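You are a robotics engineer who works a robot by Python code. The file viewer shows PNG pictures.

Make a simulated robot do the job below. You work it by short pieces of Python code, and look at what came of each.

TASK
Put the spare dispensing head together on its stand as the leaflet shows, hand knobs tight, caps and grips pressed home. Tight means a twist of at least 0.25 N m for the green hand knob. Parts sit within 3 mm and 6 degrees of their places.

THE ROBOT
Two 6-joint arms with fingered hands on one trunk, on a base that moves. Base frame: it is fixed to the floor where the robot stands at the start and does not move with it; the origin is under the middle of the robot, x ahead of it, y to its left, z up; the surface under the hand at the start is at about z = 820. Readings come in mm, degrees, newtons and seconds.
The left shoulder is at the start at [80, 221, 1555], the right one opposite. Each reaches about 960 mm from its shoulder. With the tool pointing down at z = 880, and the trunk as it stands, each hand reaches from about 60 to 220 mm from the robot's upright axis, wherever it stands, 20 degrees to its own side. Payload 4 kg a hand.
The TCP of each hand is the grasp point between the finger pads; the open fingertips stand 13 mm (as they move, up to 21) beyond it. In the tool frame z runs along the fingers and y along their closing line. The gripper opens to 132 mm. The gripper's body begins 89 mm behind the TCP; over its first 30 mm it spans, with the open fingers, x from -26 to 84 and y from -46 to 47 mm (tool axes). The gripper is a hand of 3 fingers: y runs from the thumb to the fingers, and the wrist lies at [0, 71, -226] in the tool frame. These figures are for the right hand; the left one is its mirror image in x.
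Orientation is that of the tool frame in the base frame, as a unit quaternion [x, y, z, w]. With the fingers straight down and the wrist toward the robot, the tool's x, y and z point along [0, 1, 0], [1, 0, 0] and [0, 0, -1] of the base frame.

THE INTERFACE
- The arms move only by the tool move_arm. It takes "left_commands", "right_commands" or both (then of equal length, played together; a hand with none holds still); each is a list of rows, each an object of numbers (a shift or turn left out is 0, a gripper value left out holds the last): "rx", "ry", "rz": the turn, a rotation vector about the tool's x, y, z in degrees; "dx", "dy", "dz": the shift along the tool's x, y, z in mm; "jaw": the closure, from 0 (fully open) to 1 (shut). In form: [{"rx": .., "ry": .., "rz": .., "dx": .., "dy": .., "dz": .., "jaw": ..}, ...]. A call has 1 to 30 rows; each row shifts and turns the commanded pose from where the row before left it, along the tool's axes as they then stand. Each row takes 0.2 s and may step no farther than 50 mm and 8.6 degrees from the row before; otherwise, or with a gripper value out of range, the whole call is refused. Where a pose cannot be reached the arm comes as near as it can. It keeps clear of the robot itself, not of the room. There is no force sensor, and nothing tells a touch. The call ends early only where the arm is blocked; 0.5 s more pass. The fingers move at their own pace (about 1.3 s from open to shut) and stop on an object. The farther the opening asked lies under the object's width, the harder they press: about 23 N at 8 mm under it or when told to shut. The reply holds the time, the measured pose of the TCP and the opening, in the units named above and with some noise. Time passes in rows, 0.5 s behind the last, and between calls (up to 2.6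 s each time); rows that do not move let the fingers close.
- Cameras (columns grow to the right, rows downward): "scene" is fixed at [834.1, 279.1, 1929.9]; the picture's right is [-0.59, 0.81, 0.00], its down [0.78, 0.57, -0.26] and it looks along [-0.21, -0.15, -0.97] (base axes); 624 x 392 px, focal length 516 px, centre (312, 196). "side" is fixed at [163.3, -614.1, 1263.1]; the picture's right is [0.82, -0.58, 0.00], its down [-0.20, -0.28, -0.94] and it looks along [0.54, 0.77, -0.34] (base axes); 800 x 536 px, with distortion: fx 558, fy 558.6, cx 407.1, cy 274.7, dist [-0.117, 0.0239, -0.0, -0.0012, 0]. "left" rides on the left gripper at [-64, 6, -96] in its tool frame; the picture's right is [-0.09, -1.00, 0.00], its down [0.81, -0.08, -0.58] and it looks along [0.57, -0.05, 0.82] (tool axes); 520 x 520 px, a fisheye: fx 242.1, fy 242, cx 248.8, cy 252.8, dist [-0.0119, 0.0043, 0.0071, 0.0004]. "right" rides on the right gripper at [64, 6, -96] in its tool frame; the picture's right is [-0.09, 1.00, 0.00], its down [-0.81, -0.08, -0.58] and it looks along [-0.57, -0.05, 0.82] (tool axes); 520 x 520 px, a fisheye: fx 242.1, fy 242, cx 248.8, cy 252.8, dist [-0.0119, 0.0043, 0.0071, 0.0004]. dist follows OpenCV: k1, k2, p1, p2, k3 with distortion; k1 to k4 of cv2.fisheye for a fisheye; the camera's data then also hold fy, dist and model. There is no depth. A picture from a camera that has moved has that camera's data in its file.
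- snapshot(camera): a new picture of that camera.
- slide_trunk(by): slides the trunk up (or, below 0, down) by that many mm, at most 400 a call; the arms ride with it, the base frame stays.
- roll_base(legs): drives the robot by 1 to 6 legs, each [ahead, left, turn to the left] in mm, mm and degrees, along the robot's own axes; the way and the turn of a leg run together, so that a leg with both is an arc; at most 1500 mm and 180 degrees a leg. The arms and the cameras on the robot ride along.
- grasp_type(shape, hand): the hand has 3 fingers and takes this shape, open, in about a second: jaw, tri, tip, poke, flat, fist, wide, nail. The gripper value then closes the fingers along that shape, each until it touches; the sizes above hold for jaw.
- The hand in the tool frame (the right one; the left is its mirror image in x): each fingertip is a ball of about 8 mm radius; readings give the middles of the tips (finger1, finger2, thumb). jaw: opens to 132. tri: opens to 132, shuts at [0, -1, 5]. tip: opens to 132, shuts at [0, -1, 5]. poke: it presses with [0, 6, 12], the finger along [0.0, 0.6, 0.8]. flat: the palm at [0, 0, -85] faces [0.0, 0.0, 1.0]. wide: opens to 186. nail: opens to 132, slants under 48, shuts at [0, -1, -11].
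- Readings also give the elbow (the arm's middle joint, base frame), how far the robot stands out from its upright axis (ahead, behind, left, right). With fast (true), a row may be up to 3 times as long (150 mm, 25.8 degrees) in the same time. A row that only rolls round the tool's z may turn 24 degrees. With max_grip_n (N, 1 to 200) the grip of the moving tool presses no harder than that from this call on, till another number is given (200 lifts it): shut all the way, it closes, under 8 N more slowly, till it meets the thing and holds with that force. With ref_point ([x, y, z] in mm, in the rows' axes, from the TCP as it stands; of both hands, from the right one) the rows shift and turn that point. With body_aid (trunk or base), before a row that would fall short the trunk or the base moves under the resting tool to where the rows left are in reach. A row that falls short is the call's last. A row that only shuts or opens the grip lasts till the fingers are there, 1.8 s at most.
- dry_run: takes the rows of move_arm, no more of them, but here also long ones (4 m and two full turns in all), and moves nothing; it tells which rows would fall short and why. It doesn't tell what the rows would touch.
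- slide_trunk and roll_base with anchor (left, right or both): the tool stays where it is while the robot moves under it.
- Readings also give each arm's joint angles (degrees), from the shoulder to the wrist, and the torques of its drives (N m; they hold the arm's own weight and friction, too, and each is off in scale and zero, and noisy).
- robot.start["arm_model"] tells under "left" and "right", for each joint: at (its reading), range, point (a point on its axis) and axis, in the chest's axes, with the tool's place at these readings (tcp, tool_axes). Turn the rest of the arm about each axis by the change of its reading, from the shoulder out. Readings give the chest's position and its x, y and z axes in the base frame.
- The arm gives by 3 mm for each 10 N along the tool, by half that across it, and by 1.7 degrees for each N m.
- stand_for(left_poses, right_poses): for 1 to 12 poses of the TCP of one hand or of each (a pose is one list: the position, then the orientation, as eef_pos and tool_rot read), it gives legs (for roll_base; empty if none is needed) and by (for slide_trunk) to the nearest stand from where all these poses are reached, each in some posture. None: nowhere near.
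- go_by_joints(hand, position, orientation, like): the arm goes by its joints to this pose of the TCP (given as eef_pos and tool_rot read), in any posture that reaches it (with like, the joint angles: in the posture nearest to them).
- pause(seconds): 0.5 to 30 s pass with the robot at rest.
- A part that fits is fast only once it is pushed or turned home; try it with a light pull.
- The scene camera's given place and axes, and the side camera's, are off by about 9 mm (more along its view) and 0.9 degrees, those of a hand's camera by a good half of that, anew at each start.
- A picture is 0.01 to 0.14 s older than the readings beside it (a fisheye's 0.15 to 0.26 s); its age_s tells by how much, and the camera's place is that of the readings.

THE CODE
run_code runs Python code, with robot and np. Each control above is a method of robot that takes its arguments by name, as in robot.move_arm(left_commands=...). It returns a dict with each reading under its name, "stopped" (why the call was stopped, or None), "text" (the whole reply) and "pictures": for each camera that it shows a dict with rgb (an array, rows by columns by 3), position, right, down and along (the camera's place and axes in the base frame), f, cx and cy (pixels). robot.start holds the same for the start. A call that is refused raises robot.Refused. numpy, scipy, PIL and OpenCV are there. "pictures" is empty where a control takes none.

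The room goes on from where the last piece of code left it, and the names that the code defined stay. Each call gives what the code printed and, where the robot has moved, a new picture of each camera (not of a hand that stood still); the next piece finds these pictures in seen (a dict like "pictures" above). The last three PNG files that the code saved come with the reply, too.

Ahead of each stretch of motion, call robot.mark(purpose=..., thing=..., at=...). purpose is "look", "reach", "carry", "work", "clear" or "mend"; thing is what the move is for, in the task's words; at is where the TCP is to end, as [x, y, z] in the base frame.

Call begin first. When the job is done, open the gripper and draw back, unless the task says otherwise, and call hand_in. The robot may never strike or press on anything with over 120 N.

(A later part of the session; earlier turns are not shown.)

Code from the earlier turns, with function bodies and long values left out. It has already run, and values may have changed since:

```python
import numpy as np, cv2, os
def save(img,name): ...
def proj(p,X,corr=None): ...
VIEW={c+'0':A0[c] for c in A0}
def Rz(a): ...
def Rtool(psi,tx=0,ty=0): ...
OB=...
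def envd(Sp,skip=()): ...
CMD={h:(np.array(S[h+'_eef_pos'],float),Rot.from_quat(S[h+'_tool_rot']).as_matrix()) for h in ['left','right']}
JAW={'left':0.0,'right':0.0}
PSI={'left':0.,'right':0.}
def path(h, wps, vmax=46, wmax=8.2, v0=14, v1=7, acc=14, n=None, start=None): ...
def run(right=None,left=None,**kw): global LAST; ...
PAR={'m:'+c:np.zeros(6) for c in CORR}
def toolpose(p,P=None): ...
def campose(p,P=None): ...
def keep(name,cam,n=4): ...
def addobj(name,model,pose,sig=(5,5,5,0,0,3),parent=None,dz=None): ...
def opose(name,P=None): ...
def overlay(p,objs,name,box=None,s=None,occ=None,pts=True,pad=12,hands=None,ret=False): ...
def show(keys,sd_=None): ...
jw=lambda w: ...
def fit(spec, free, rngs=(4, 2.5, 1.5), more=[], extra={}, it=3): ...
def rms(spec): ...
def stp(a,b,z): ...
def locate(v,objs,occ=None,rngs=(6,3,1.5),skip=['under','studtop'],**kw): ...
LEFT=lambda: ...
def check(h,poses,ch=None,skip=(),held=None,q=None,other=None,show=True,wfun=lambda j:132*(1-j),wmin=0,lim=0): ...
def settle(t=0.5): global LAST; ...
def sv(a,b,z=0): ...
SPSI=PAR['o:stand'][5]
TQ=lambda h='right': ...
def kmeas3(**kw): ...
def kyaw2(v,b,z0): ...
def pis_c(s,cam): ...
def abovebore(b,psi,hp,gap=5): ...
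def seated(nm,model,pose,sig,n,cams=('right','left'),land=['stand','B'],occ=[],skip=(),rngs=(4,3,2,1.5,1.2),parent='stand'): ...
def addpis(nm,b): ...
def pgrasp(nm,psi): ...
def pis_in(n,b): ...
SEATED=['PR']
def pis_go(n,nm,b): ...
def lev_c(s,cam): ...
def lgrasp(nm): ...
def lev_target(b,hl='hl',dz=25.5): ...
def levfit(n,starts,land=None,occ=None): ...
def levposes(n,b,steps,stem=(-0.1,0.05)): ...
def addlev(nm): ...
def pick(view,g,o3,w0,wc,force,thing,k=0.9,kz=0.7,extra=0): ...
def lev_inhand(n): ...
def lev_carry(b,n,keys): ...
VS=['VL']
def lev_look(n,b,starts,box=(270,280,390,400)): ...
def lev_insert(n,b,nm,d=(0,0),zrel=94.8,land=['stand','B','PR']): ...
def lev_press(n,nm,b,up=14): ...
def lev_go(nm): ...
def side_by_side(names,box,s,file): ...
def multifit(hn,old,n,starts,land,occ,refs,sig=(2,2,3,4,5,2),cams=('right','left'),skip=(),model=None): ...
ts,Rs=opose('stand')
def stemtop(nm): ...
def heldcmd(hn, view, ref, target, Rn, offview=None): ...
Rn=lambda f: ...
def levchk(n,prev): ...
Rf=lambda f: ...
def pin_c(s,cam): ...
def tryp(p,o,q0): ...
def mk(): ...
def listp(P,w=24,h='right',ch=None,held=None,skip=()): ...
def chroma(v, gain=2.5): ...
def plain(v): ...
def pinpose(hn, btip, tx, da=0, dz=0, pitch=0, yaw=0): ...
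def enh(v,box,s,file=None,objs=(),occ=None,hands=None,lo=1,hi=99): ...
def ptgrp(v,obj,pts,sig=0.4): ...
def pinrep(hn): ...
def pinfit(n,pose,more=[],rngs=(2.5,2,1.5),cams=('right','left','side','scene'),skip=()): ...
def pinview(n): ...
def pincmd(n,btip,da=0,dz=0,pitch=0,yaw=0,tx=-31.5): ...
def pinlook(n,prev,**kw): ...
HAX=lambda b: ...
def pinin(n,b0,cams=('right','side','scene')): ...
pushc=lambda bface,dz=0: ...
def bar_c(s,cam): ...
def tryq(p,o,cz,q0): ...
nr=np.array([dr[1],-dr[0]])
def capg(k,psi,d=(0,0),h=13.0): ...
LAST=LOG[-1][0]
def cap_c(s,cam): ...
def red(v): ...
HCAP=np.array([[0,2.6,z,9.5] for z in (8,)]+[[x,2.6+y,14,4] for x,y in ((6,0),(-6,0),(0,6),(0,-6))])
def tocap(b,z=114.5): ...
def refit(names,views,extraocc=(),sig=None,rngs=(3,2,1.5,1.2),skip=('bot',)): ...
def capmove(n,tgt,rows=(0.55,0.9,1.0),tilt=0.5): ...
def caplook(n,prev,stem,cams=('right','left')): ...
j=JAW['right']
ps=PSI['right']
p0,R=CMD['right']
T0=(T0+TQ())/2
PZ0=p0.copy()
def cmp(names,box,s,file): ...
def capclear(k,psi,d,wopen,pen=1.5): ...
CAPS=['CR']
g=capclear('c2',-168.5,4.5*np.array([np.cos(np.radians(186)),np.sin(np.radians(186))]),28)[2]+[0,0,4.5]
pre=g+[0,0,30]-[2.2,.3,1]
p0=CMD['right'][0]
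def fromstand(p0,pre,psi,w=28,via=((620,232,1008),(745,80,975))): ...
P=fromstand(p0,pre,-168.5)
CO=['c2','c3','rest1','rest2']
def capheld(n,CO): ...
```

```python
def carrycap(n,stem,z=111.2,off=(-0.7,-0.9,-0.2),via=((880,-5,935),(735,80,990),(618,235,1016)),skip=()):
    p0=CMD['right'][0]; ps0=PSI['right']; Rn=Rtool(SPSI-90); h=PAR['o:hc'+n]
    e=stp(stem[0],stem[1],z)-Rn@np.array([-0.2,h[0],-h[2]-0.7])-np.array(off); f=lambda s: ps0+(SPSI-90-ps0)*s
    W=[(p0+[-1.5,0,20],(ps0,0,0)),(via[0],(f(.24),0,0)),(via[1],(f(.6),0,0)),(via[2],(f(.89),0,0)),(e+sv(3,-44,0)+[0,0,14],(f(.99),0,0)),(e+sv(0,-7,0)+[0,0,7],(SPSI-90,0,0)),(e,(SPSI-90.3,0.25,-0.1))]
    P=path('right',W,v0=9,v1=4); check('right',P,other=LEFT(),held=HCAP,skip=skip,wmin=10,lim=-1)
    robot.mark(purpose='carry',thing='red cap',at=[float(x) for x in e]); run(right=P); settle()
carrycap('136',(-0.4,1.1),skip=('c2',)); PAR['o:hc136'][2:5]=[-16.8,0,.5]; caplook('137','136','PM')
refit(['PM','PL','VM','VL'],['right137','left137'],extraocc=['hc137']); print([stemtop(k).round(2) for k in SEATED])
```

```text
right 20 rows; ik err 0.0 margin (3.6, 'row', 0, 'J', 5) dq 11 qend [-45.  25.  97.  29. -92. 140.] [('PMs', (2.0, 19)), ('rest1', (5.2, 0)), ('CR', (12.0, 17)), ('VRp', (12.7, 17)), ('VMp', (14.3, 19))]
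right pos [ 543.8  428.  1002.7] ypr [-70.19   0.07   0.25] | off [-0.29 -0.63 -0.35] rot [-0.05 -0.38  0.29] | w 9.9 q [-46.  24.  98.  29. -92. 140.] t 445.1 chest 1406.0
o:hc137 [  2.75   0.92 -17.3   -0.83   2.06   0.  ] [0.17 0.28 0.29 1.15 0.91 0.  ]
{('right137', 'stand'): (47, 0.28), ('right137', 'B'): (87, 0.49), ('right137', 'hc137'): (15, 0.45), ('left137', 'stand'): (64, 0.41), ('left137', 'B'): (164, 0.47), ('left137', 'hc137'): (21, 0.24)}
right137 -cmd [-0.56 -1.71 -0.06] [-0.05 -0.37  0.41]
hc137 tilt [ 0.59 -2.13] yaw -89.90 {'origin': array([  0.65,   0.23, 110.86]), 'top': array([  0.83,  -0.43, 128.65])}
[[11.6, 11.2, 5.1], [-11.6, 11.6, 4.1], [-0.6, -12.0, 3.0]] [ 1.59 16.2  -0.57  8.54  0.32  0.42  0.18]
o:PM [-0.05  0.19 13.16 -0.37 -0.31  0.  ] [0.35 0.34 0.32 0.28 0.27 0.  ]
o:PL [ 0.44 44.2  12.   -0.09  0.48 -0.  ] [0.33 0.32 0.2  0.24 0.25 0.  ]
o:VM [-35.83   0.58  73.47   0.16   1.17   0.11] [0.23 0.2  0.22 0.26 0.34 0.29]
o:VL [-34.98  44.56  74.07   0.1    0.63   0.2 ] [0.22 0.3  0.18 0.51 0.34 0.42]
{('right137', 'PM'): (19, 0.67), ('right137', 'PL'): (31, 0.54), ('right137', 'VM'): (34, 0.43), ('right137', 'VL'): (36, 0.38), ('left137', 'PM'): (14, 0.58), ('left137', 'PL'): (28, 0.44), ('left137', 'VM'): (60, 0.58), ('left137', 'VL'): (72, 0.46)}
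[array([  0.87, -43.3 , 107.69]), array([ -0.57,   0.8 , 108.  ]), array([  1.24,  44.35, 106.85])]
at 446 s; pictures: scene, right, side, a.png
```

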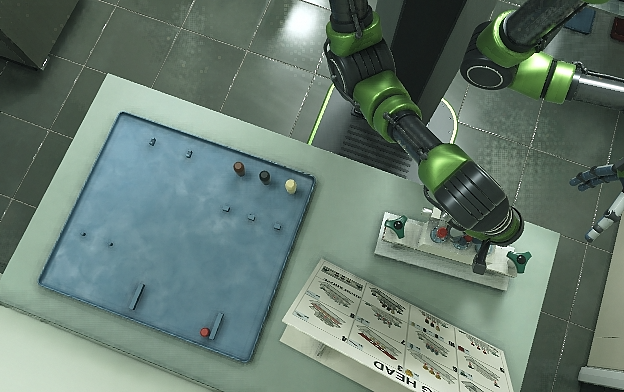

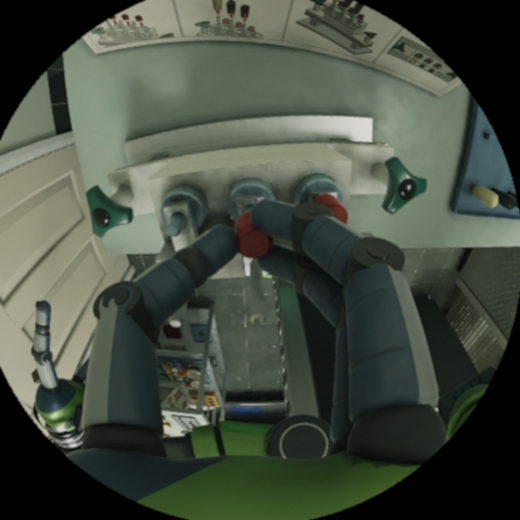

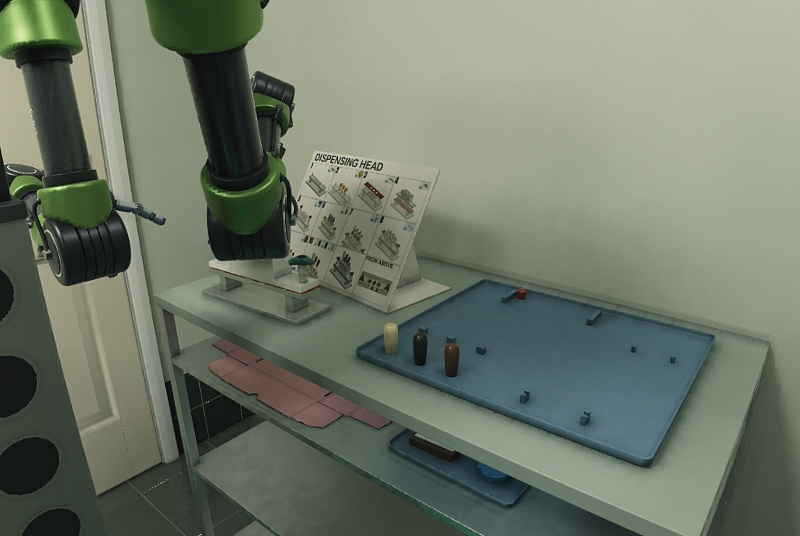

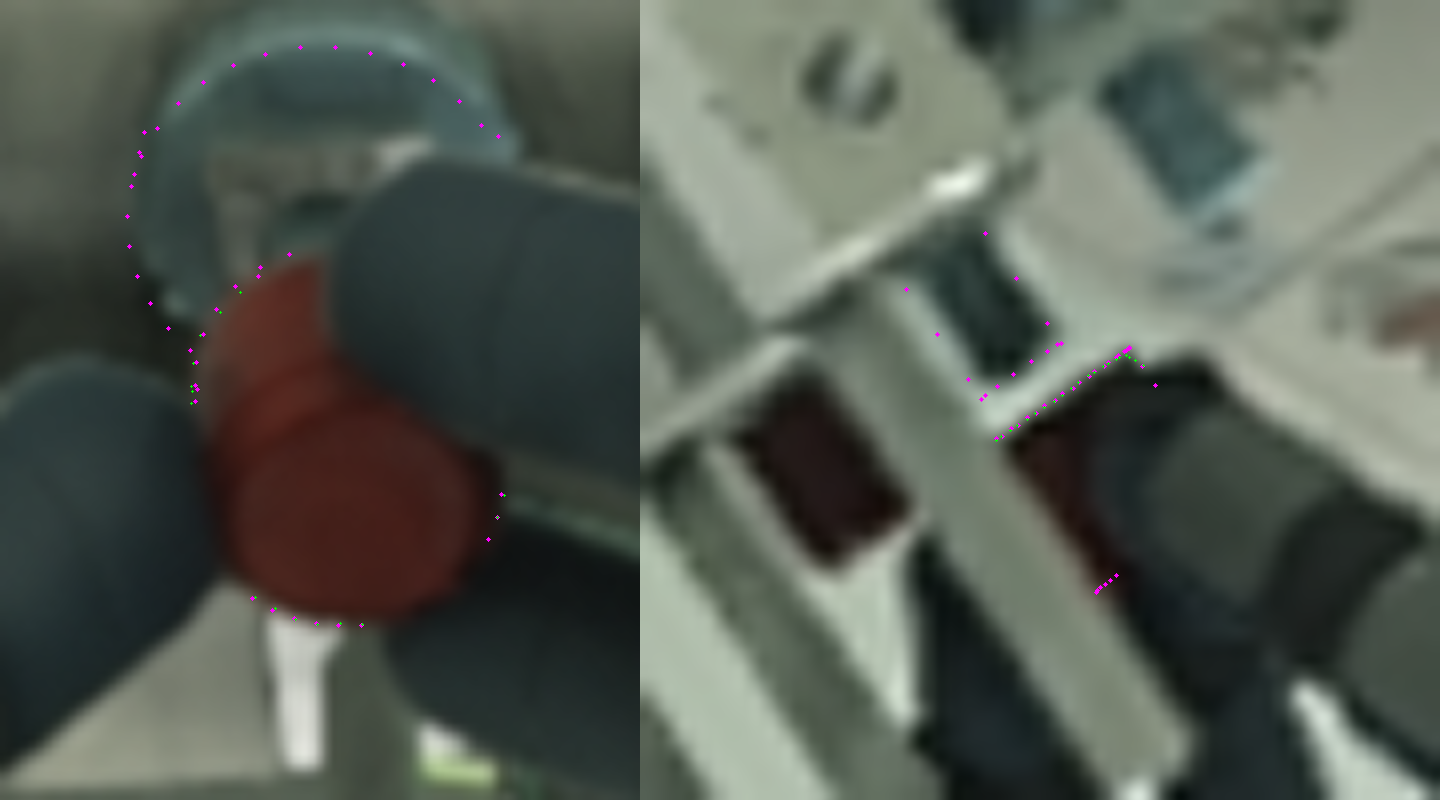

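```python
def pressfit(n,hn,D,ztop,zseat,thing,press=9,grip=15,pull=3.6,eng=3.2):
    global PZ0,T0
    to,Ro=opose(hn); z0=(Rs.T@(to-ts))[2]; p0,R=CMD['right']; j=JAW['right']; ps=PSI['right']; D=sv(D[0],D[1],0); T0=TQ(); d1=z0-ztop+eng
    PZ0=p0+D+[0,0,zseat-z0]; robot.mark(purpose='work',thing=thing,at=[float(x) for x in PZ0])
    run(right=[(p0+D*s+[0,0,-d1*f],R,j,ps) for s,f in ((.8,.1),(1,.25),(1,.45),(1,.7),(1,1))]); d=TQ()-T0; print(d)
    if d[3]<-1.2 or d[1]<-2.2: print('RESISTS'); return False
    p1=CMD['right'][0]; L=p1[2]-PZ0[2]; k=int(np.ceil(L/4.5))
    P=[(p1+[0,0,-L*(i+1)/k],R,j,ps) for i in range(k)]+[(PZ0+[0,0,-press*f],R,j,ps) for f in (.28,.55,.8,1,1,1)]
    run(right=P,max_grip_n=grip); print('pressed',TQ()-T0,LAST['right_fingertips'])
    for cam in ('right','left'): keep(cam+str(int(n)+1),cam,3)
    run(right=[(PZ0+[0,0,z],R,j,ps) for z in (-press*.6,-press*.2,pull*.45,pull,pull)]); print('pulled',TQ()-T0)
    for cam in ('right','left'): keep(cam+str(int(n)+2),cam,3)
    return True
ok=pressfit('137','hc137',(-1.05,-0.1),108,93.3,'red cap')
if ok: cmp(['left138','left139'],(295,305,350,370),12,'/tmp/b.png'); cmp(['right138','right139'],(215,180,290,320),6,'/tmp/c.png')
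```

```text
right pos [542.3 427.6 995.5] ypr [-70.19   0.07   0.25] | off [-0.83 -0.58 -1.68] rot [-0.05 -0.38  0.29] | w 9.8 q [-46.  24.  98.  29. -92. 140.] t 447.0 chest 1406.0
[ 0.44 -1.03  0.18 -0.33 -0.13  0.05 -0.03]
right pos [543.3 429.2 983. ] ypr [-70.3    0.22   0.74] | off [0.17 1.02 6.32] rot [ 0.25 -0.8   0.17] | w 9.7 q [-46.  23.  96.  28. -89. 139.] t 448.9 chest 1406.9
pressed [-0.81 -8.65  0.27 -5.05 -0.47 -0.62  0.13] [[11.1, 10.5, 3.6], [-11.9, 11.7, 4.2], [0.1, -10.8, 3.2]]
right pos [543.1 428.6 987.4] ypr [-70.19  -0.06   0.34] | off [-0.03  0.42 -1.88] rot [-0.14 -0.52  0.29] | w 8.0 q [-46.  23.  97.  29. -90. 139.] t 450.5 chest 1405.5
pulled [ 0.05  1.01  0.3   1.67  0.2   0.29 -0.07]
at 451 s; pictures: scene, right, side, b.png, c.png
```

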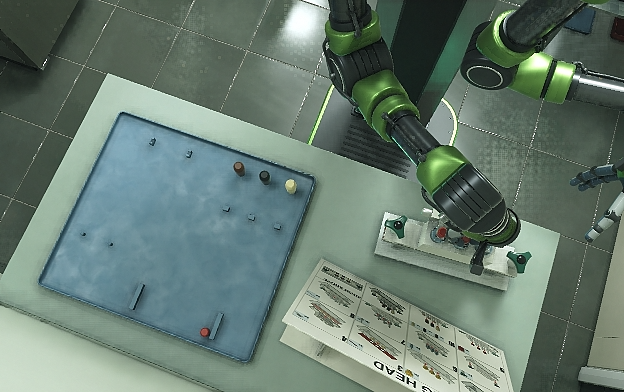

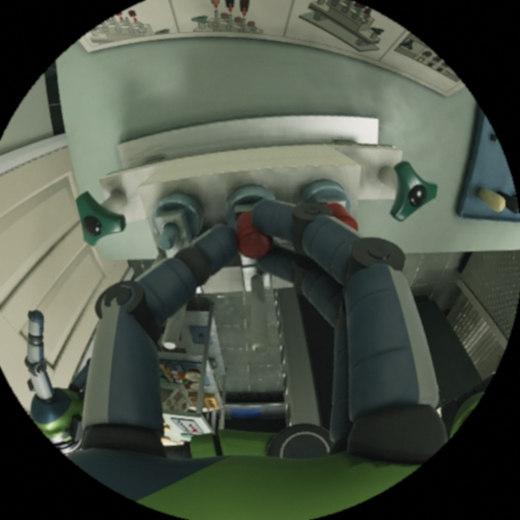

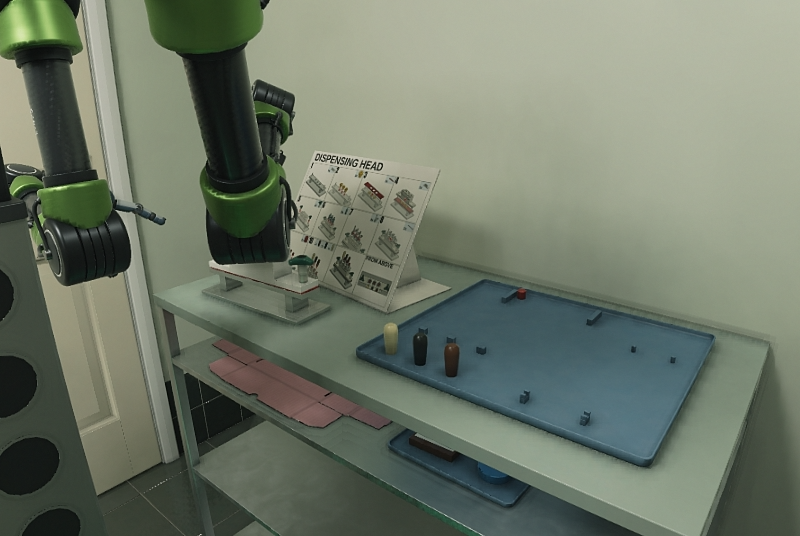

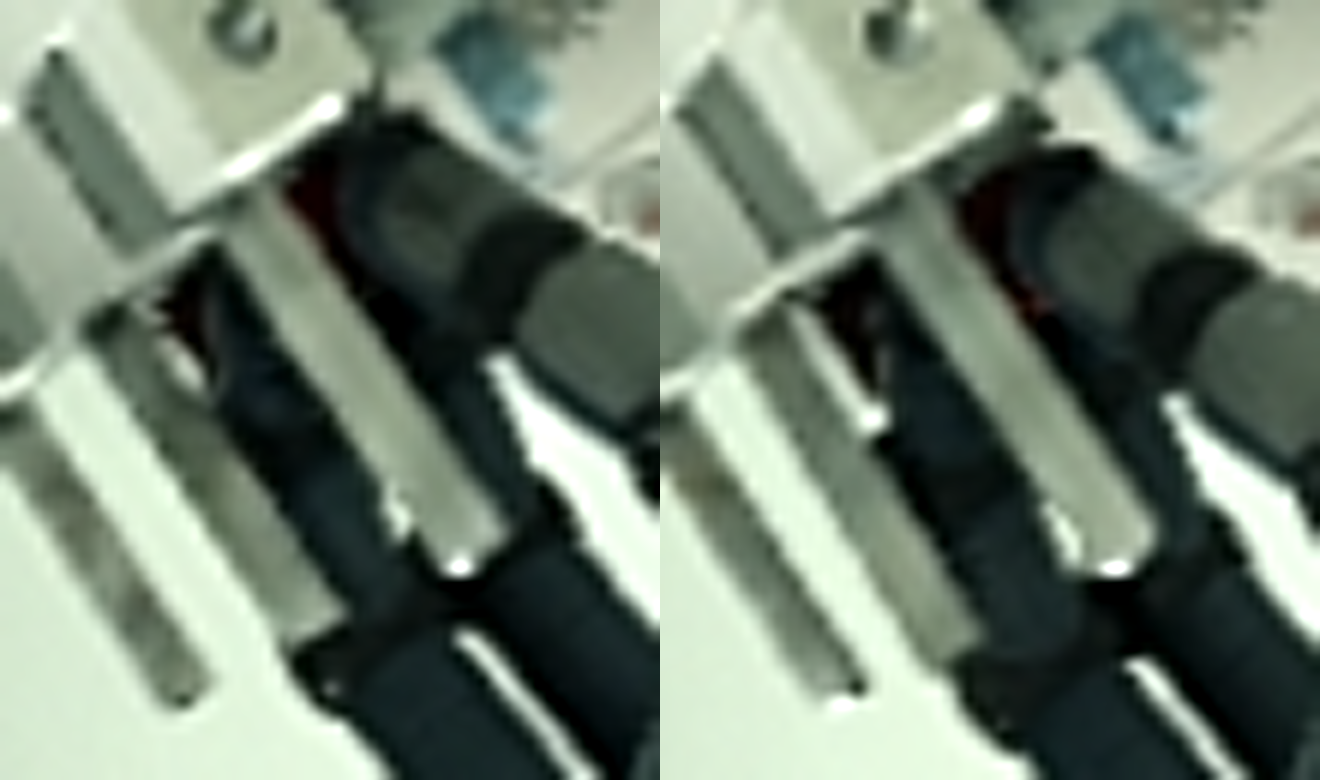

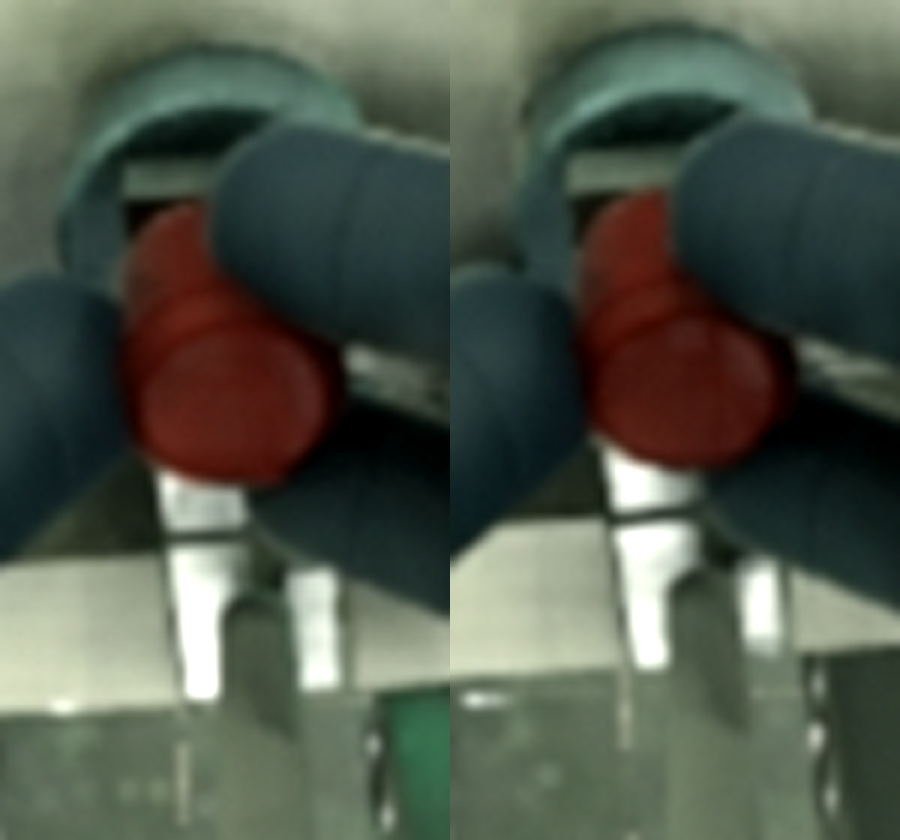

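```python
def setdown(thing,w=22,back=(1.2,-1,-2.5)):
    R=CMD['right'][1]; j=JAW['right']; ps=PSI['right']
    run(right=[(PZ0+[0,0,z],R,j,ps) for z in back]); print(TQ()-T0)
    robot.mark(purpose='clear',thing=thing,at=[float(x) for x in PZ0+[0,0,40]])
    run(right=[(PZ0+[0,0,back[-1]],R,jw(w),ps)]); print(LAST['right_fingertips'])
setdown('red cap',23)
for cam in ('right','left'): keep(cam+'140',cam,5)
seated('CM','cap',[-0.2,0.6,93.2,0,0,0],(1,1,1.5,1.5,1.5,1e-3),'140',occ=SEATED+VS+['PIN']+CAPS); CAPS.append('CM'); OCC=['stand','B']+SEATED+VS+['PIN']+CAPS
OB.pop('c2'); OB['CM']=('c',stp(0,.5,0)[:2],9.2,968,986.3)
for dm in (3,4,5,6):
    L=[]
    for ps_ in np.arange(-150,-120,2.):
        for an in range(180,330,10):
            for wo in (22,24,26,28,30,34):
                a_,b_,g_,o_=capclear('c3',ps_,dm*np.array([np.cos(np.radians(an)),np.sin(np.radians(an))]),wo,pen=1.5); L.append((round(float(min(a_,b_-1.5)),2),round(float(b_),1),float(ps_),an,wo,o_.tolist()))
    print(dm,sorted(L,reverse=True)[:3])
```

```text
right pos [542.4 428.  984.5] ypr [-70.19   0.05   0.36] | off [-0.73 -0.18  1.32] rot [-0.03 -0.5   0.29] | w 8.6 q [-46.  23.  96.  29. -90. 139.] t 451.3 chest 1405.7
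[-1.27 -2.51  0.21 -0.6   0.07 -0.05  0.05]
right pos [541.9 428.8 982.4] ypr [-70.19   0.05   0.36] | off [-1.23  0.62 -0.78] rot [-0.03 -0.5   0.29] | w 23.7 q [-46.  23.  96.  29. -90. 139.] t 452.5 chest 1405.6
[[11.9, 19.1, 5.0], [-12.4, 19.0, 4.9], [-0.4, -20.8, 3.7]]
o:CM [-1.43  0.8  91.49 -0.91 -0.53 -0.  ] [0.28 0.18 0.36 0.87 1.2  0.  ]
{('right140', 'CM'): (35, 0.39), ('left140', 'CM'): (12, 0.59)}
3 [(-0.86, 2.2, -136.0, 220, 22, [-0.8, -0.9, -0.5, 0.2, -0.8]), (-0.93, 2.2, -134.0, 230, 22, [-0.8, -0.9, -0.6, -0.0, -0.7]), (-1.0, 2.4, -132.0, 250, 22, [-0.4, -0.5, -0.2, 0.3, -1.0])]
4 [(-0.32, 1.3, -134.0, 240, 22, [0.1, -0.2, -0.1, 0.3, -0.3]), (-0.33, 1.2, -136.0, 230, 22, [-0.0, -0.3, -0.2, 0.3, -0.3]), (-0.37, 1.1, -138.0, 220, 22, [-0.3, -0.4, -0.2, 0.3, -0.3])]
5 [(-0.21, 1.3, -126.0, 270, 22, [0.4, -0.1, -0.2, 0.0, -0.1]), (-0.32, 1.2, -136.0, 230, 24, [0.4, -0.1, -0.1, 0.3, -0.3]), (-0.36, 1.1, -138.0, 220, 24, [0.1, -0.4, -0.3, 0.2, -0.3])]
6 [(-0.3, 1.5, -124.0, 270, 24, [0.7, 0.0, -0.3, -0.1, -0.1]), (-0.35, 1.3, -124.0, 280, 22, [1.2, 0.7, 0.5, 0.6, -0.4]), (-0.36, 1.2, -136.0, 230, 26, [0.9, 0.1, -0.1, 0.3, -0.4])]
at 453 s; pictures: scene, right, side
```

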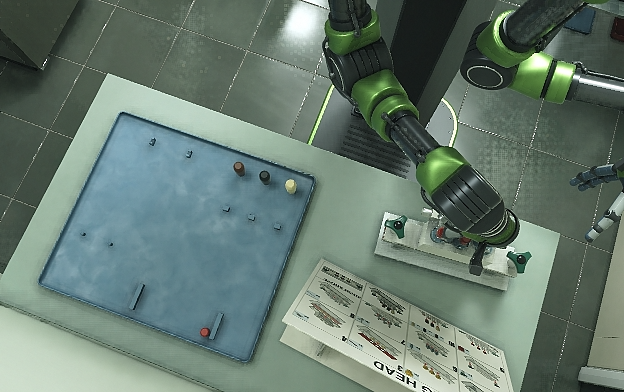

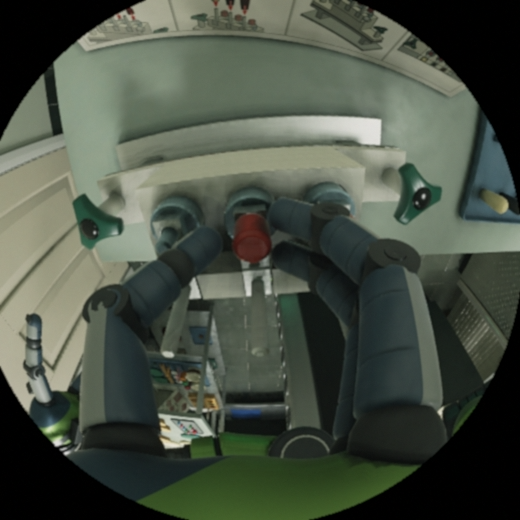

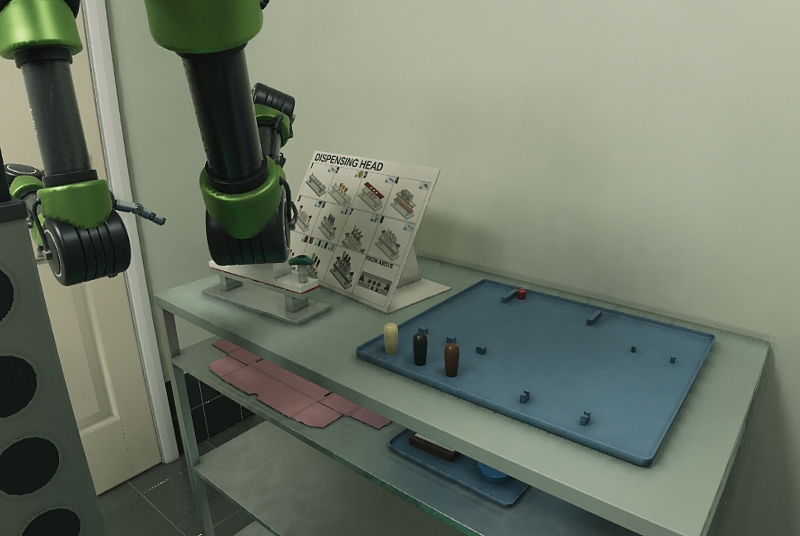

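```python
c3=opose('c3')[0]; e1=np.r_[nr,0]; e2=np.array([-nr[1],nr[0],0])
ims=[]
for v in ('right83','right135','right124','side124'):
    p=VIEW[v]; base_=c3+e2*(-45 if v!='right83' else -10); u=proj(p,(base_+e1*25+[0,0,5])[None])[0].astype(int); hw=26 if v=='right83' else 18; s=int(480/(2*hw)); box=(u[0]-hw,u[1]-hw,u[0]+hw,u[1]+hw)
    im=enh(v,box,s)
    for d,z,col in ((22,0,(255,0,255)),(24,0,(255,0,255)),(26,0,(255,0,255)),(24,10,(0,255,0)),(26,10,(0,255,0)),(28,10,(0,255,0))):
        for t_ in (-4,0,4):
            q_=proj(p,(base_+e1*d+e2*(t_+(12 if z else 0))+[0,0,z])[None])[0]; cv2.circle(im,(int((q_[0]-box[0])*s),int((q_[1]-box[1])*s)),2,col,-1)
    ims.append(cv2.resize(im,(480,480))); print(v,((campose(p)[0]-base_)@e1).round(0),(campose(p)[0]-base_)[2].round(0))
save(np.vstack([np.hstack(ims[:2]),np.hstack(ims[2:])]),'/tmp/a.png')
```

```text
right83 -49.0 164.0
right135 -55.0 141.0
right124 -36.0 144.0
side124 -981.0 436.0
at 453 s; pictures: a.png
```

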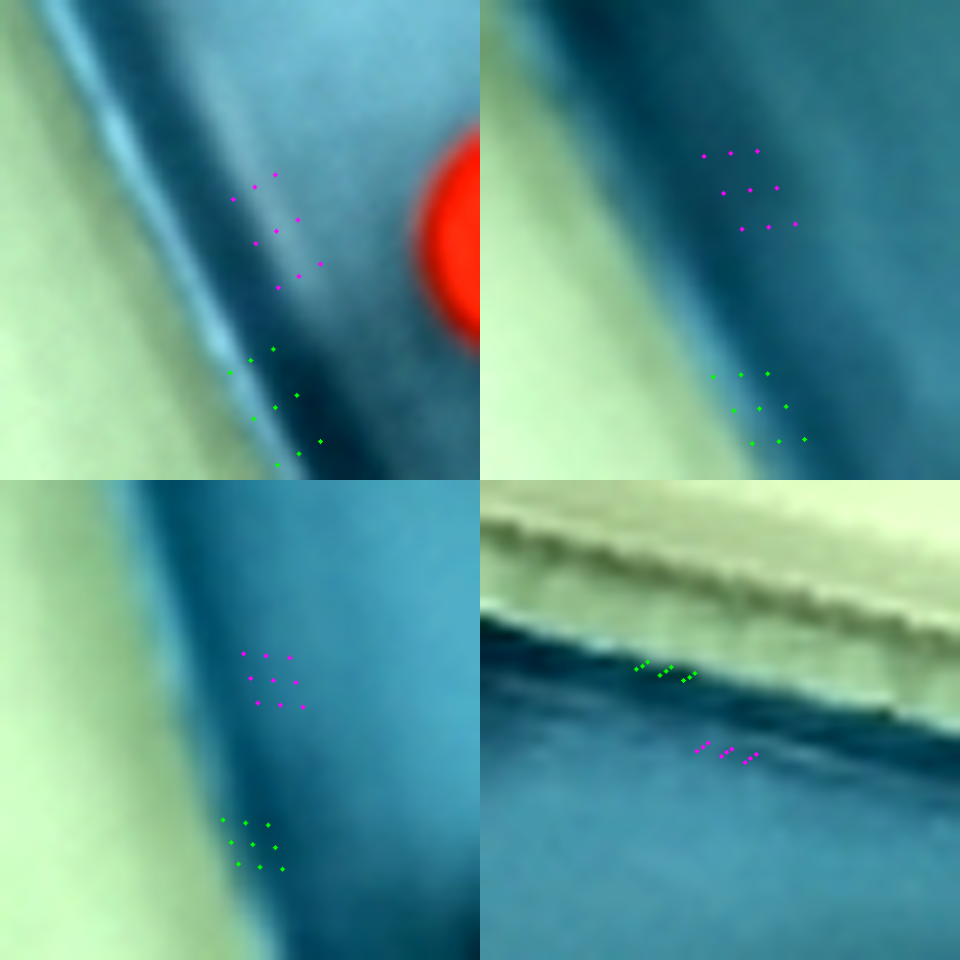

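```python
OB['rim']=('b',c3+e1*27.7+[0,0,5],Rz(np.degrees(np.arctan2(nr[1],nr[0]))),np.array([1.9,250,5.1]))
for dm in (3,4,5,6,8):
    L=[]
    for ps_ in np.arange(-150,-120,2.):
        for an in range(180,330,10):
            for wo in (22,24,26,28,30,34,38):
                a_,b_,g_,o_=capclear('c3',ps_,dm*np.array([np.cos(np.radians(an)),np.sin(np.radians(an))]),wo,pen=1.5); L.append((round(float(min(a_,b_-1.0,o_[-1]-.7)),2),round(float(b_),1),float(ps_),an,wo,o_.tolist()))
    print(dm,sorted(L,reverse=True)[:3])
```

```text
3 [(0.1, 2.3, -136.0, 240, 22, [0.2, 0.2, 0.5, 1.1, 0.8]), (0.07, 2.4, -134.0, 250, 22, [0.1, 0.1, 0.4, 1.0, 0.8]), (-0.04, 2.7, -132.0, 260, 22, [-0.0, -0.0, 0.3, 0.9, 0.8])]
4 [(0.45, 1.9, -132.0, 260, 22, [0.6, 0.4, 0.6, 1.0, 1.2]), (0.44, 1.6, -134.0, 250, 22, [0.6, 0.4, 0.6, 1.0, 1.4]), (0.38, 1.4, -138.0, 240, 22, [0.8, 1.0, 1.2, 1.6, 1.2])]
5 [(0.5, 1.6, -130.0, 270, 22, [1.4, 1.1, 1.1, 1.4, 1.2]), (0.47, 2.0, -126.0, 280, 22, [0.8, 0.5, 0.5, 0.8, 1.3]), (0.43, 1.5, -128.0, 270, 22, [0.9, 0.5, 0.4, 0.7, 1.3])]
6 [(0.54, 2.0, -122.0, 290, 22, [1.0, 0.6, 0.5, 0.8, 1.3]), (0.5, 1.7, -132.0, 250, 26, [1.5, 0.8, 0.6, 0.9, 1.2]), (0.49, 1.5, -126.0, 280, 22, [1.7, 1.3, 1.1, 1.3, 1.4])]
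8 [(0.5, 1.8, -130.0, 250, 30, [2.5, 1.3, 0.6, 0.8, 1.2]), (0.48, 1.5, -134.0, 240, 30, [2.5, 1.3, 0.8, 1.0, 1.3]), (0.47, 1.5, -128.0, 260, 28, [2.8, 1.7, 1.1, 1.2, 1.4])]
at 453 s; pictures: none, as the robot has not moved
```

```python
a_,b_,g,o_=capclear('c3',-134,4.2*np.array([np.cos(np.radians(252)),np.sin(np.radians(252))]),23); g=g+[0,0,4.7]; print(b_,o_,g)
pre=g+[0,0,23]-[1.2,1.8,1.2]; p0=CMD['right'][0]
P=path('right',[(p0+[0,0,18],(-70.2,0,0),jw(22)),(p0+sv(3,-30,0)+[0,0,33],(-71,0,0),jw(22)),(p0+sv(6,-90,0)+[0,0,34],(-74,0,0),jw(23)),((628,222,1008),(-84,0,0),jw(23)),((735,112,975),(-101,0,0),jw(23)),((880,85,925),(-122,0,0),jw(23)),(pre+[-10,-2,14],(-133,0,0),jw(23)),(pre,(-134,0,0),jw(23))],v0=9,v1=5)
listp(P,w=22); check('right',P,other=LEFT(),wmin=22)
```

```text
1.959320953260562 [0.9 0.6 0.8 1.3 1. ] [978.98 111.58 842.6 ]
[543. 428. 999.] [-70.   0.  -0.] [-45.  25.  96.  29. -92. 140.] m 23 CM 4.5
[ 553.  408. 1015.] [-71.   0.   0.] [-43.  24. 100.  30. -95. 140.] m 20 VRp 12.4
[ 569.  370. 1017.] [-73.   0.   0.] [-39.  21. 106.  31. -98. 140.] m 17 CR 17.5
[ 586.  327. 1017.] [-75.   0.   0.] [ -35.   17.  111.   32. -101.  139.] m 14 CR 34.0
[ 601.  285. 1015.] [-78.   0.   0.] [ -30.   14.  116.   34. -103.  139.] m 12 kR 60.3
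[ 617.  243. 1010.] [-82.   0.   0.] [ -24.   11.  119.   35. -104.  138.] m 11 kR 62.9
[ 640.  203. 1005.] [-86.   0.   0.] [ -18.    9.  120.   36. -104.  136.] m 11 kR 87.8
[666. 167. 997.] [-90.   0.   0.] [ -12.    9.  120.   36. -104.  134.] m 11 leaflet 117.8
[697. 136. 987.] [-95.   0.   0.] [  -6.    9.  117.   36. -103.  132.] m 12 leaflet 104.6
[734. 112. 975.] [-101.    0.    0.] [  -2.   11.  112.   35. -100.  131.] m 15 leaflet 90.7
[775. 100. 962.] [-107.    0.    0.] [  1.  14. 105.  34. -95. 132.] m 20 leaflet 81.7
[818.  91. 948.] [-113.    0.    0.] [  3.  18.  97.  32. -89. 133.] m 26 leaflet 93.7
[860.  86. 933.] [-119.    0.    0.] [  4.  23.  87.  30. -83. 134.] m 32 table 95.9
[902.  87. 916.] [-125.    0.    0.] [  4.  28.  76.  28. -75. 136.] m 36 rest2 69.3
[935.  97. 901.] [-129.    0.    0.] [  3.  33.  65.  26. -67. 138.] m 34 c3 48.9
[959. 105. 886.] [-132.    0.    0.] [  3.  38.  54.  25. -61. 138.] m 34 c3 29.9
[972. 109. 873.] [-133.    0.    0.] [  3.  42.  46.  26. -55. 137.] m 35 c3 16.9
[978. 110. 864.] [-134.    0.    0.] [  3.  44.  41.  27. -52. 136.] m 36 c3 10.0
right 18 rows; ik err 0.0 margin (10.7, 'row', 6, 'J', 4) dq 11 qend [  3.  44.  41.  27. -52. 136.] [('CM', (4.5, 0)), ('PMs', (9.9, 0)), ('c3', (10.0, 17)), ('PLs', (11.5, 0)), ('VRp', (11.9, 0))]
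at 453 s; pictures: none, as the robot has not moved
```

```python
robot.mark(purpose='reach',thing='red cap',at=[float(x) for x in g])
run(right=P); settle(); keep('right141','right',6); CO=['c3','rest1','rest2']
sp=locate('right141',CO,occ=CO,rngs=(6,3,1.5))
sp=[(v,o,dict(occ=CO)) for v in ('side123','scene123','right141','right83','right82') for o in ('c3','rest2')]+[('right141','rest1',dict(occ=CO))]
G,sd_=fit(sp,['o:c3','o:rest2','s:bar','v:right141','v:right83','v:right82'],(2,1.5)); show(['o:c3','o:rest2','s:bar','v:right141'],sd_); t,R=toolpose(VIEW['right141']); print(t-CMD['right'][0],LAST['right_fingertips'])
im=overlay(VIEW['right141'],CO,None,box=(170,150,330,310),s=6,occ=CO,ret=True); p=VIEW['right141']; c3=opose('c3')[0]
for d,z,col in ((24.5,0,(255,255,0)),(26.5,10,(0,255,0))):
    for t_ in range(-40,41,5):
        q_=proj(p,(c3+e1*d+e2*t_+[0,0,z])[None])[0]; cv2.circle(im,(int((q_[0]-170)*6),int((q_[1]-150)*6)),2,col,-1)
save(im,'/tmp/a.png')
```

```text
right pos [980.6 109.9 865.7] ypr [-133.94    0.      0.  ] | off [2.82 0.12 1.3 ] rot [0.   0.   0.06] | w 23.8 q [  3.  42.  44.  26. -54. 137.] t 456.7 chest 1405.6
right141 tool [980.12 109.3  865.51] [-133.85    0.09    0.03] -cmd [ 2.35 -0.48  1.11] [ 0.04 -0.08  0.15] adj [-0.55 -0.82 -0.13 -0.    0.   -0.01] sd [0.24 0.33 0.65]
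{('right141', 'c3'): (41, 0.31), ('right141', 'rest2'): (19, 0.47)}
o:c3 [978.44 113.82  -0.     0.    -0.    -0.  ] [0.24 0.19 0.   0.   0.   0.  ]
o:rest2 [955.68 124.92   0.     0.    -0.    16.51] [0.25 0.19 0.   0.   0.   0.22]
s:bar {'l': 27.3, 'w': 4.69, 'h': 11.14}
v:right141 [-0.42 -0.52 -0.21 -0.01  0.   -0.  ] [0.3  0.32 0.53 0.1  0.1  0.1 ]
[ 2.47 -0.18  1.03] [[11.7, 19.6, 4.8], [-12.4, 19.0, 4.9], [-0.4, -20.8, 3.7]]
at 457 s; pictures: scene, right, side, a.png
```

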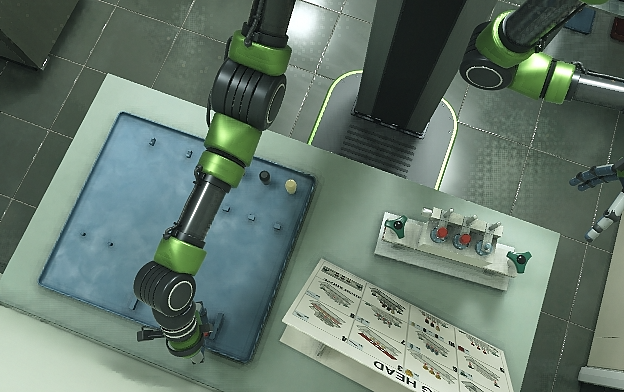

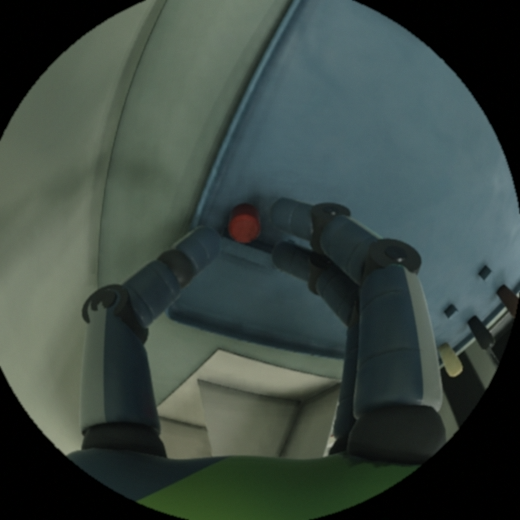

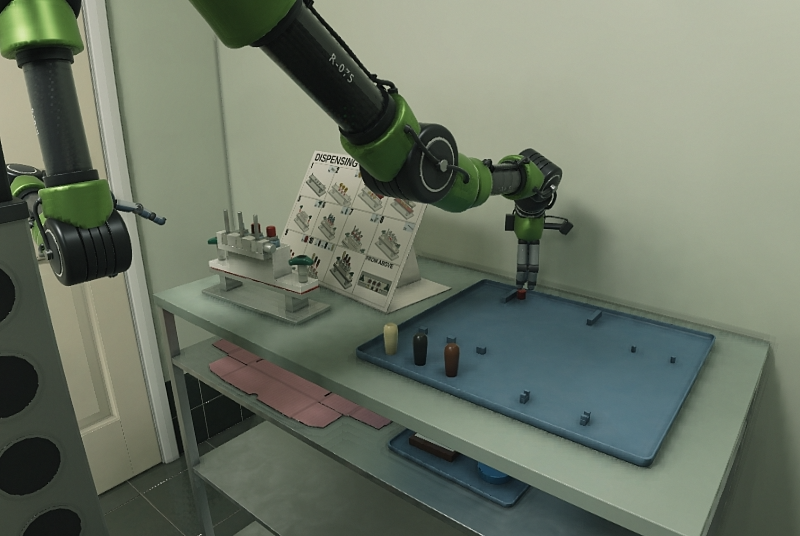

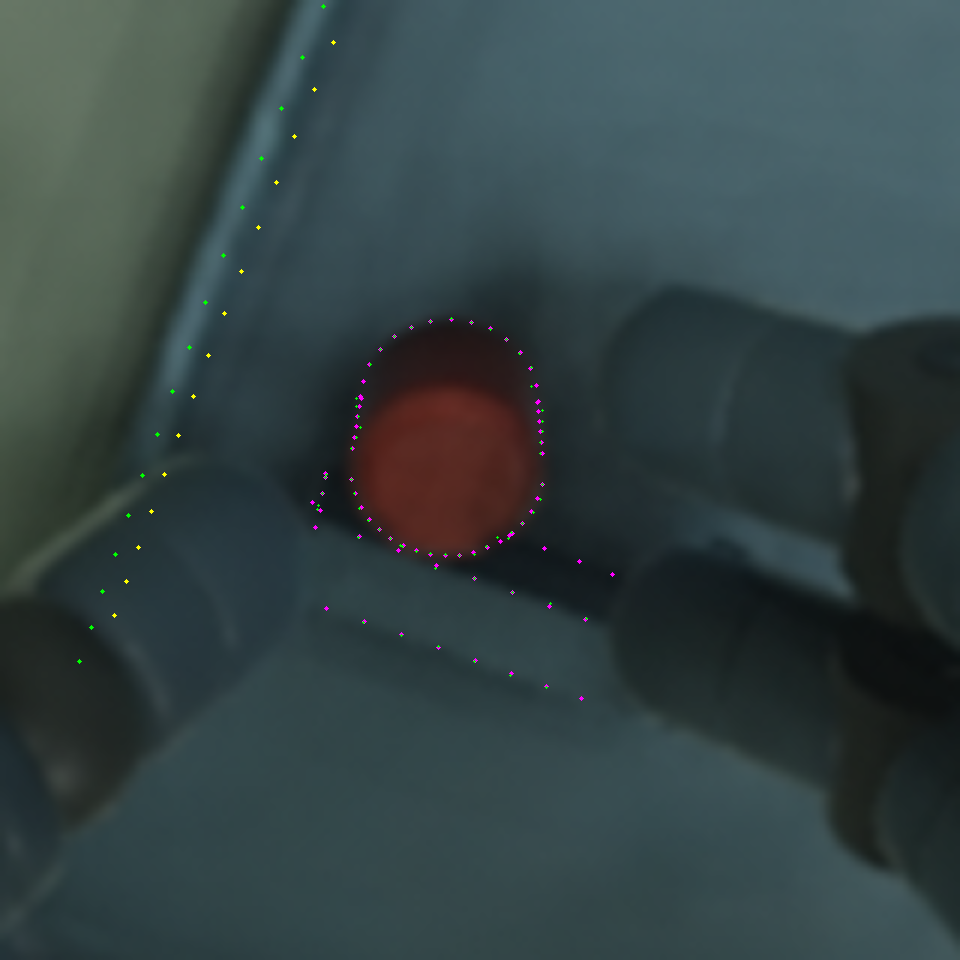

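```python
g=capclear('c3',-134,4.4*np.array([np.cos(np.radians(252)),np.sin(np.radians(252))]),23)[2]+[0,0,4.7]; print(g)
a=TQ(); pick('right141',g,(-134,0,0),23,5,12,'red cap',k=1.0,kz=0.8); print(TQ()-a)
capheld('142',['rest2','rest1'])
```

```text
[979.06 111.69 842.6 ]
right pos [978.1 112.2 843. ] ypr [-133.9    0.     0. ] | off [1.51 0.34 1.23] rot [ 0.04 -0.08  0.25] | w 11.8 q [  2.  43.  38.  28. -49. 135.] t 460.1 chest 1405.6
[[12.7, 9.1, 2.7], [-11.3, 15.0, 5.6], [-0.1, -12.1, 3.6]]
[-0.83  0.98  0.52 -1.23 -0.1   0.03  0.06]
right142 tool [978.33 111.78 842.2 ] [-133.84    0.03    0.04] -cmd [ 1.75 -0.09  0.42] [ 0.04 -0.13  0.31] adj [ 0.19 -0.66 -0.98 -0.01 -0.    0.  ] sd [1.46 0.92 1.15]
{('right142', 'rest2'): (11, 0.41)}
o:hc142 [  2.38  -1.4  -16.86   0.58  -0.27   0.  ] [0.34 0.68 0.88 1.87 1.6  0.  ]
{('right142', 'hc142'): (16, 0.4)}
[975.7  111.03 825.34]
/tmp/a.png right142 box [190, 170, 310, 300] s 8
at 460 s; pictures: scene, right, side, a.png
```

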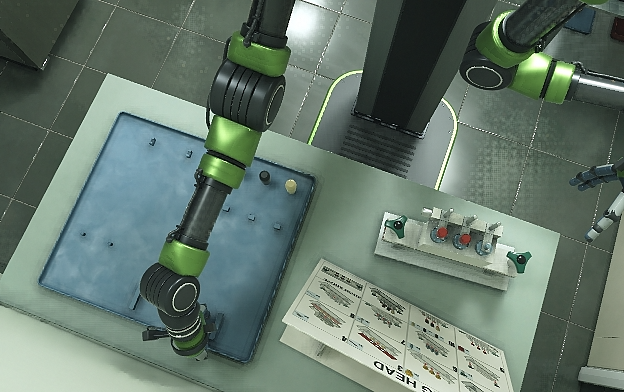

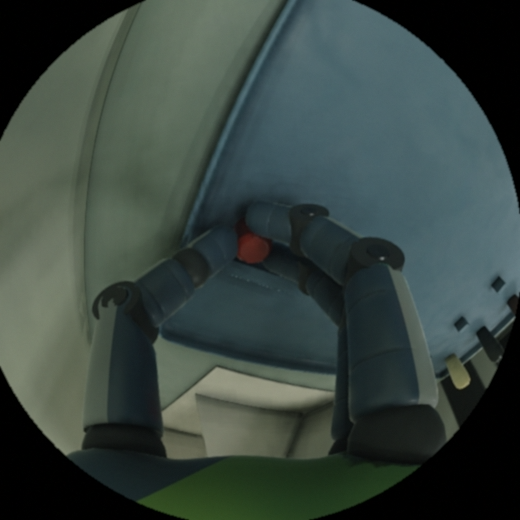

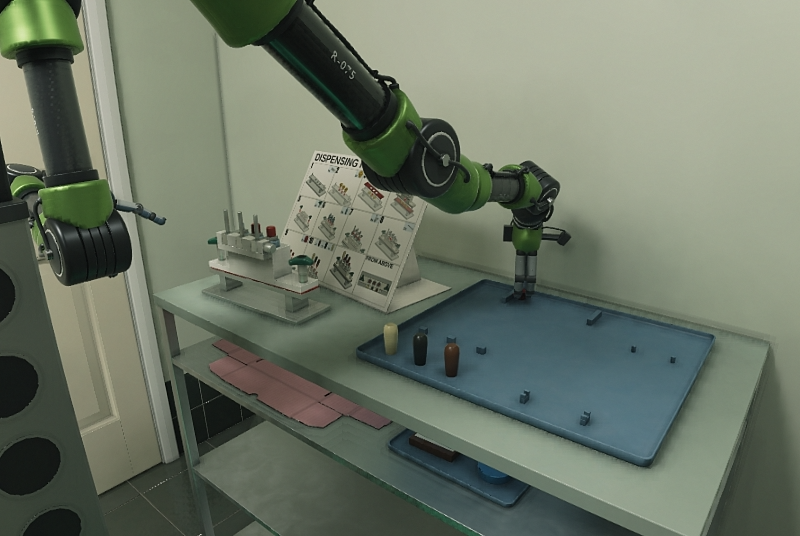

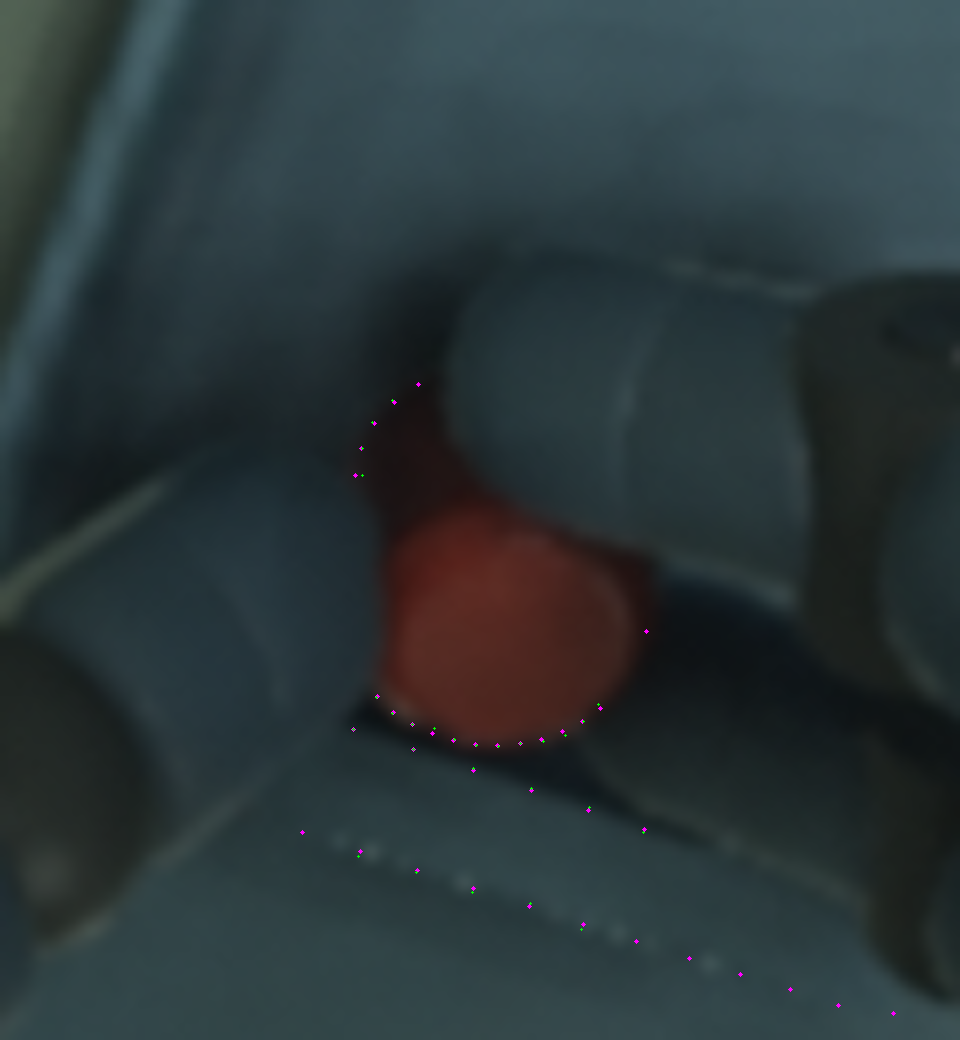

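```python
def carrycap(n,stem,z=111.2,off=(-0.7,-1.3,-0.2),via=((880,-5,935),(735,80,990),(618,235,1016)),skip=()):
    p0=CMD['right'][0]; ps0=PSI['right']; Rn=Rtool(SPSI-90); h=PAR['o:hc'+n]
    e=stp(stem[0],stem[1],z)-Rn@np.array([h[1],h[0],-h[2]-0.2])-np.array(off); f=lambda s: ps0+(SPSI-90-ps0)*s
    W=[(p0+[-.3,-.3,21],(ps0,0,0)),(via[0],(f(.24),0,0)),(via[1],(f(.56),0,0)),(via[2],(f(.83),0,0)),(e+sv(3,-60,0)+[0,0,15],(f(.98),0,0)),(e+sv(0,-7,0)+[0,0,7],(SPSI-90,0,0)),(e,(SPSI-90.3,0.25,-0.1))]
    P=path('right',W,v0=8,v1=4); check('right',P,other=LEFT(),held=HCAP,skip=skip,wmin=10,lim=-1)
    robot.mark(purpose='carry',thing='red cap',at=[float(x) for x in e]); run(right=P); settle()
carrycap('142',(0.7,44.35),via=((885,86,935),(735,108,988),(622,232,1017)),skip=('c3',)); caplook('143','142','PL')
refit(['PL','VL'],['right143','left143','left137','right137'],extraocc=['hc143','hc137']); print([stemtop(k).round(2) for k in SEATED])
```

```text
right 20 rows; ik err 0.0 margin (8.1, 'row', 10, 'J', 4) dq 15 qend [-49.  29.  89.  28. -88. 141.] [('PLs', (1.9, 19)), ('rest2', (7.4, 0)), ('CM', (11.7, 17)), ('CR', (13.6, 15)), ('table', (14.0, 0))]
right pos [ 530.   469.6 1002.1] ypr [-70.08   0.07   0.25] | off [-1.68 -0.62 -0.78] rot [-0.05 -0.38  0.4 ] | w 12.1 q [-49.  29.  91.  27. -88. 141.] t 465.0 chest 1406.5
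o:hc143 [  2.21  -1.15 -16.91   0.83  -1.38  -0.  ] [0.21 0.27 0.3  1.17 1.09 0.  ]
{('right143', 'stand'): (52, 0.42), ('right143', 'B'): (99, 0.52), ('right143', 'hc143'): (15, 0.38), ('left143', 'stand'): (67, 0.43), ('left143', 'B'): (167, 0.46), ('left143', 'hc143'): (30, 0.58)}
right143 -cmd [-1.18 -1.81  0.37] [ 0.09 -0.35  0.42]
hc143 tilt [-1.09  1.16] yaw -89.89 {'origin': array([  0.41,  44.26, 111.5 ]), 'top': array([  0.07,  44.62, 129.29])}
[[11.6, 8.7, 4.7], [-11.9, 12.7, 4.5], [0.1, -13.3, 2.6]] [ 1.07 16.92 -0.51  9.39  0.3   0.35  0.16]
o:PL [ 0.49 44.24 12.03 -0.07  0.46  0.  ] [0.32 0.31 0.16 0.24 0.24 0.  ]
o:VL [-35.04  44.35  74.02  -0.17   0.55   0.25] [0.15 0.2  0.13 0.24 0.21 0.23]
{('right143', 'PL'): (20, 0.4), ('right143', 'VL'): (39, 0.4), ('left143', 'PL'): (28, 0.64), ('left143', 'VL'): (75, 0.5), ('left137', 'PL'): (28, 0.46), ('left137', 'VL'): (75, 0.45), ('right137', 'PL'): (32, 0.54), ('right137', 'VL'): (36, 0.39)}
[array([  0.87, -43.3 , 107.69]), array([ -0.57,   0.8 , 108.  ]), array([  1.25,  44.35, 106.87])]
at 466 s; pictures: scene, right, side, a.png
```

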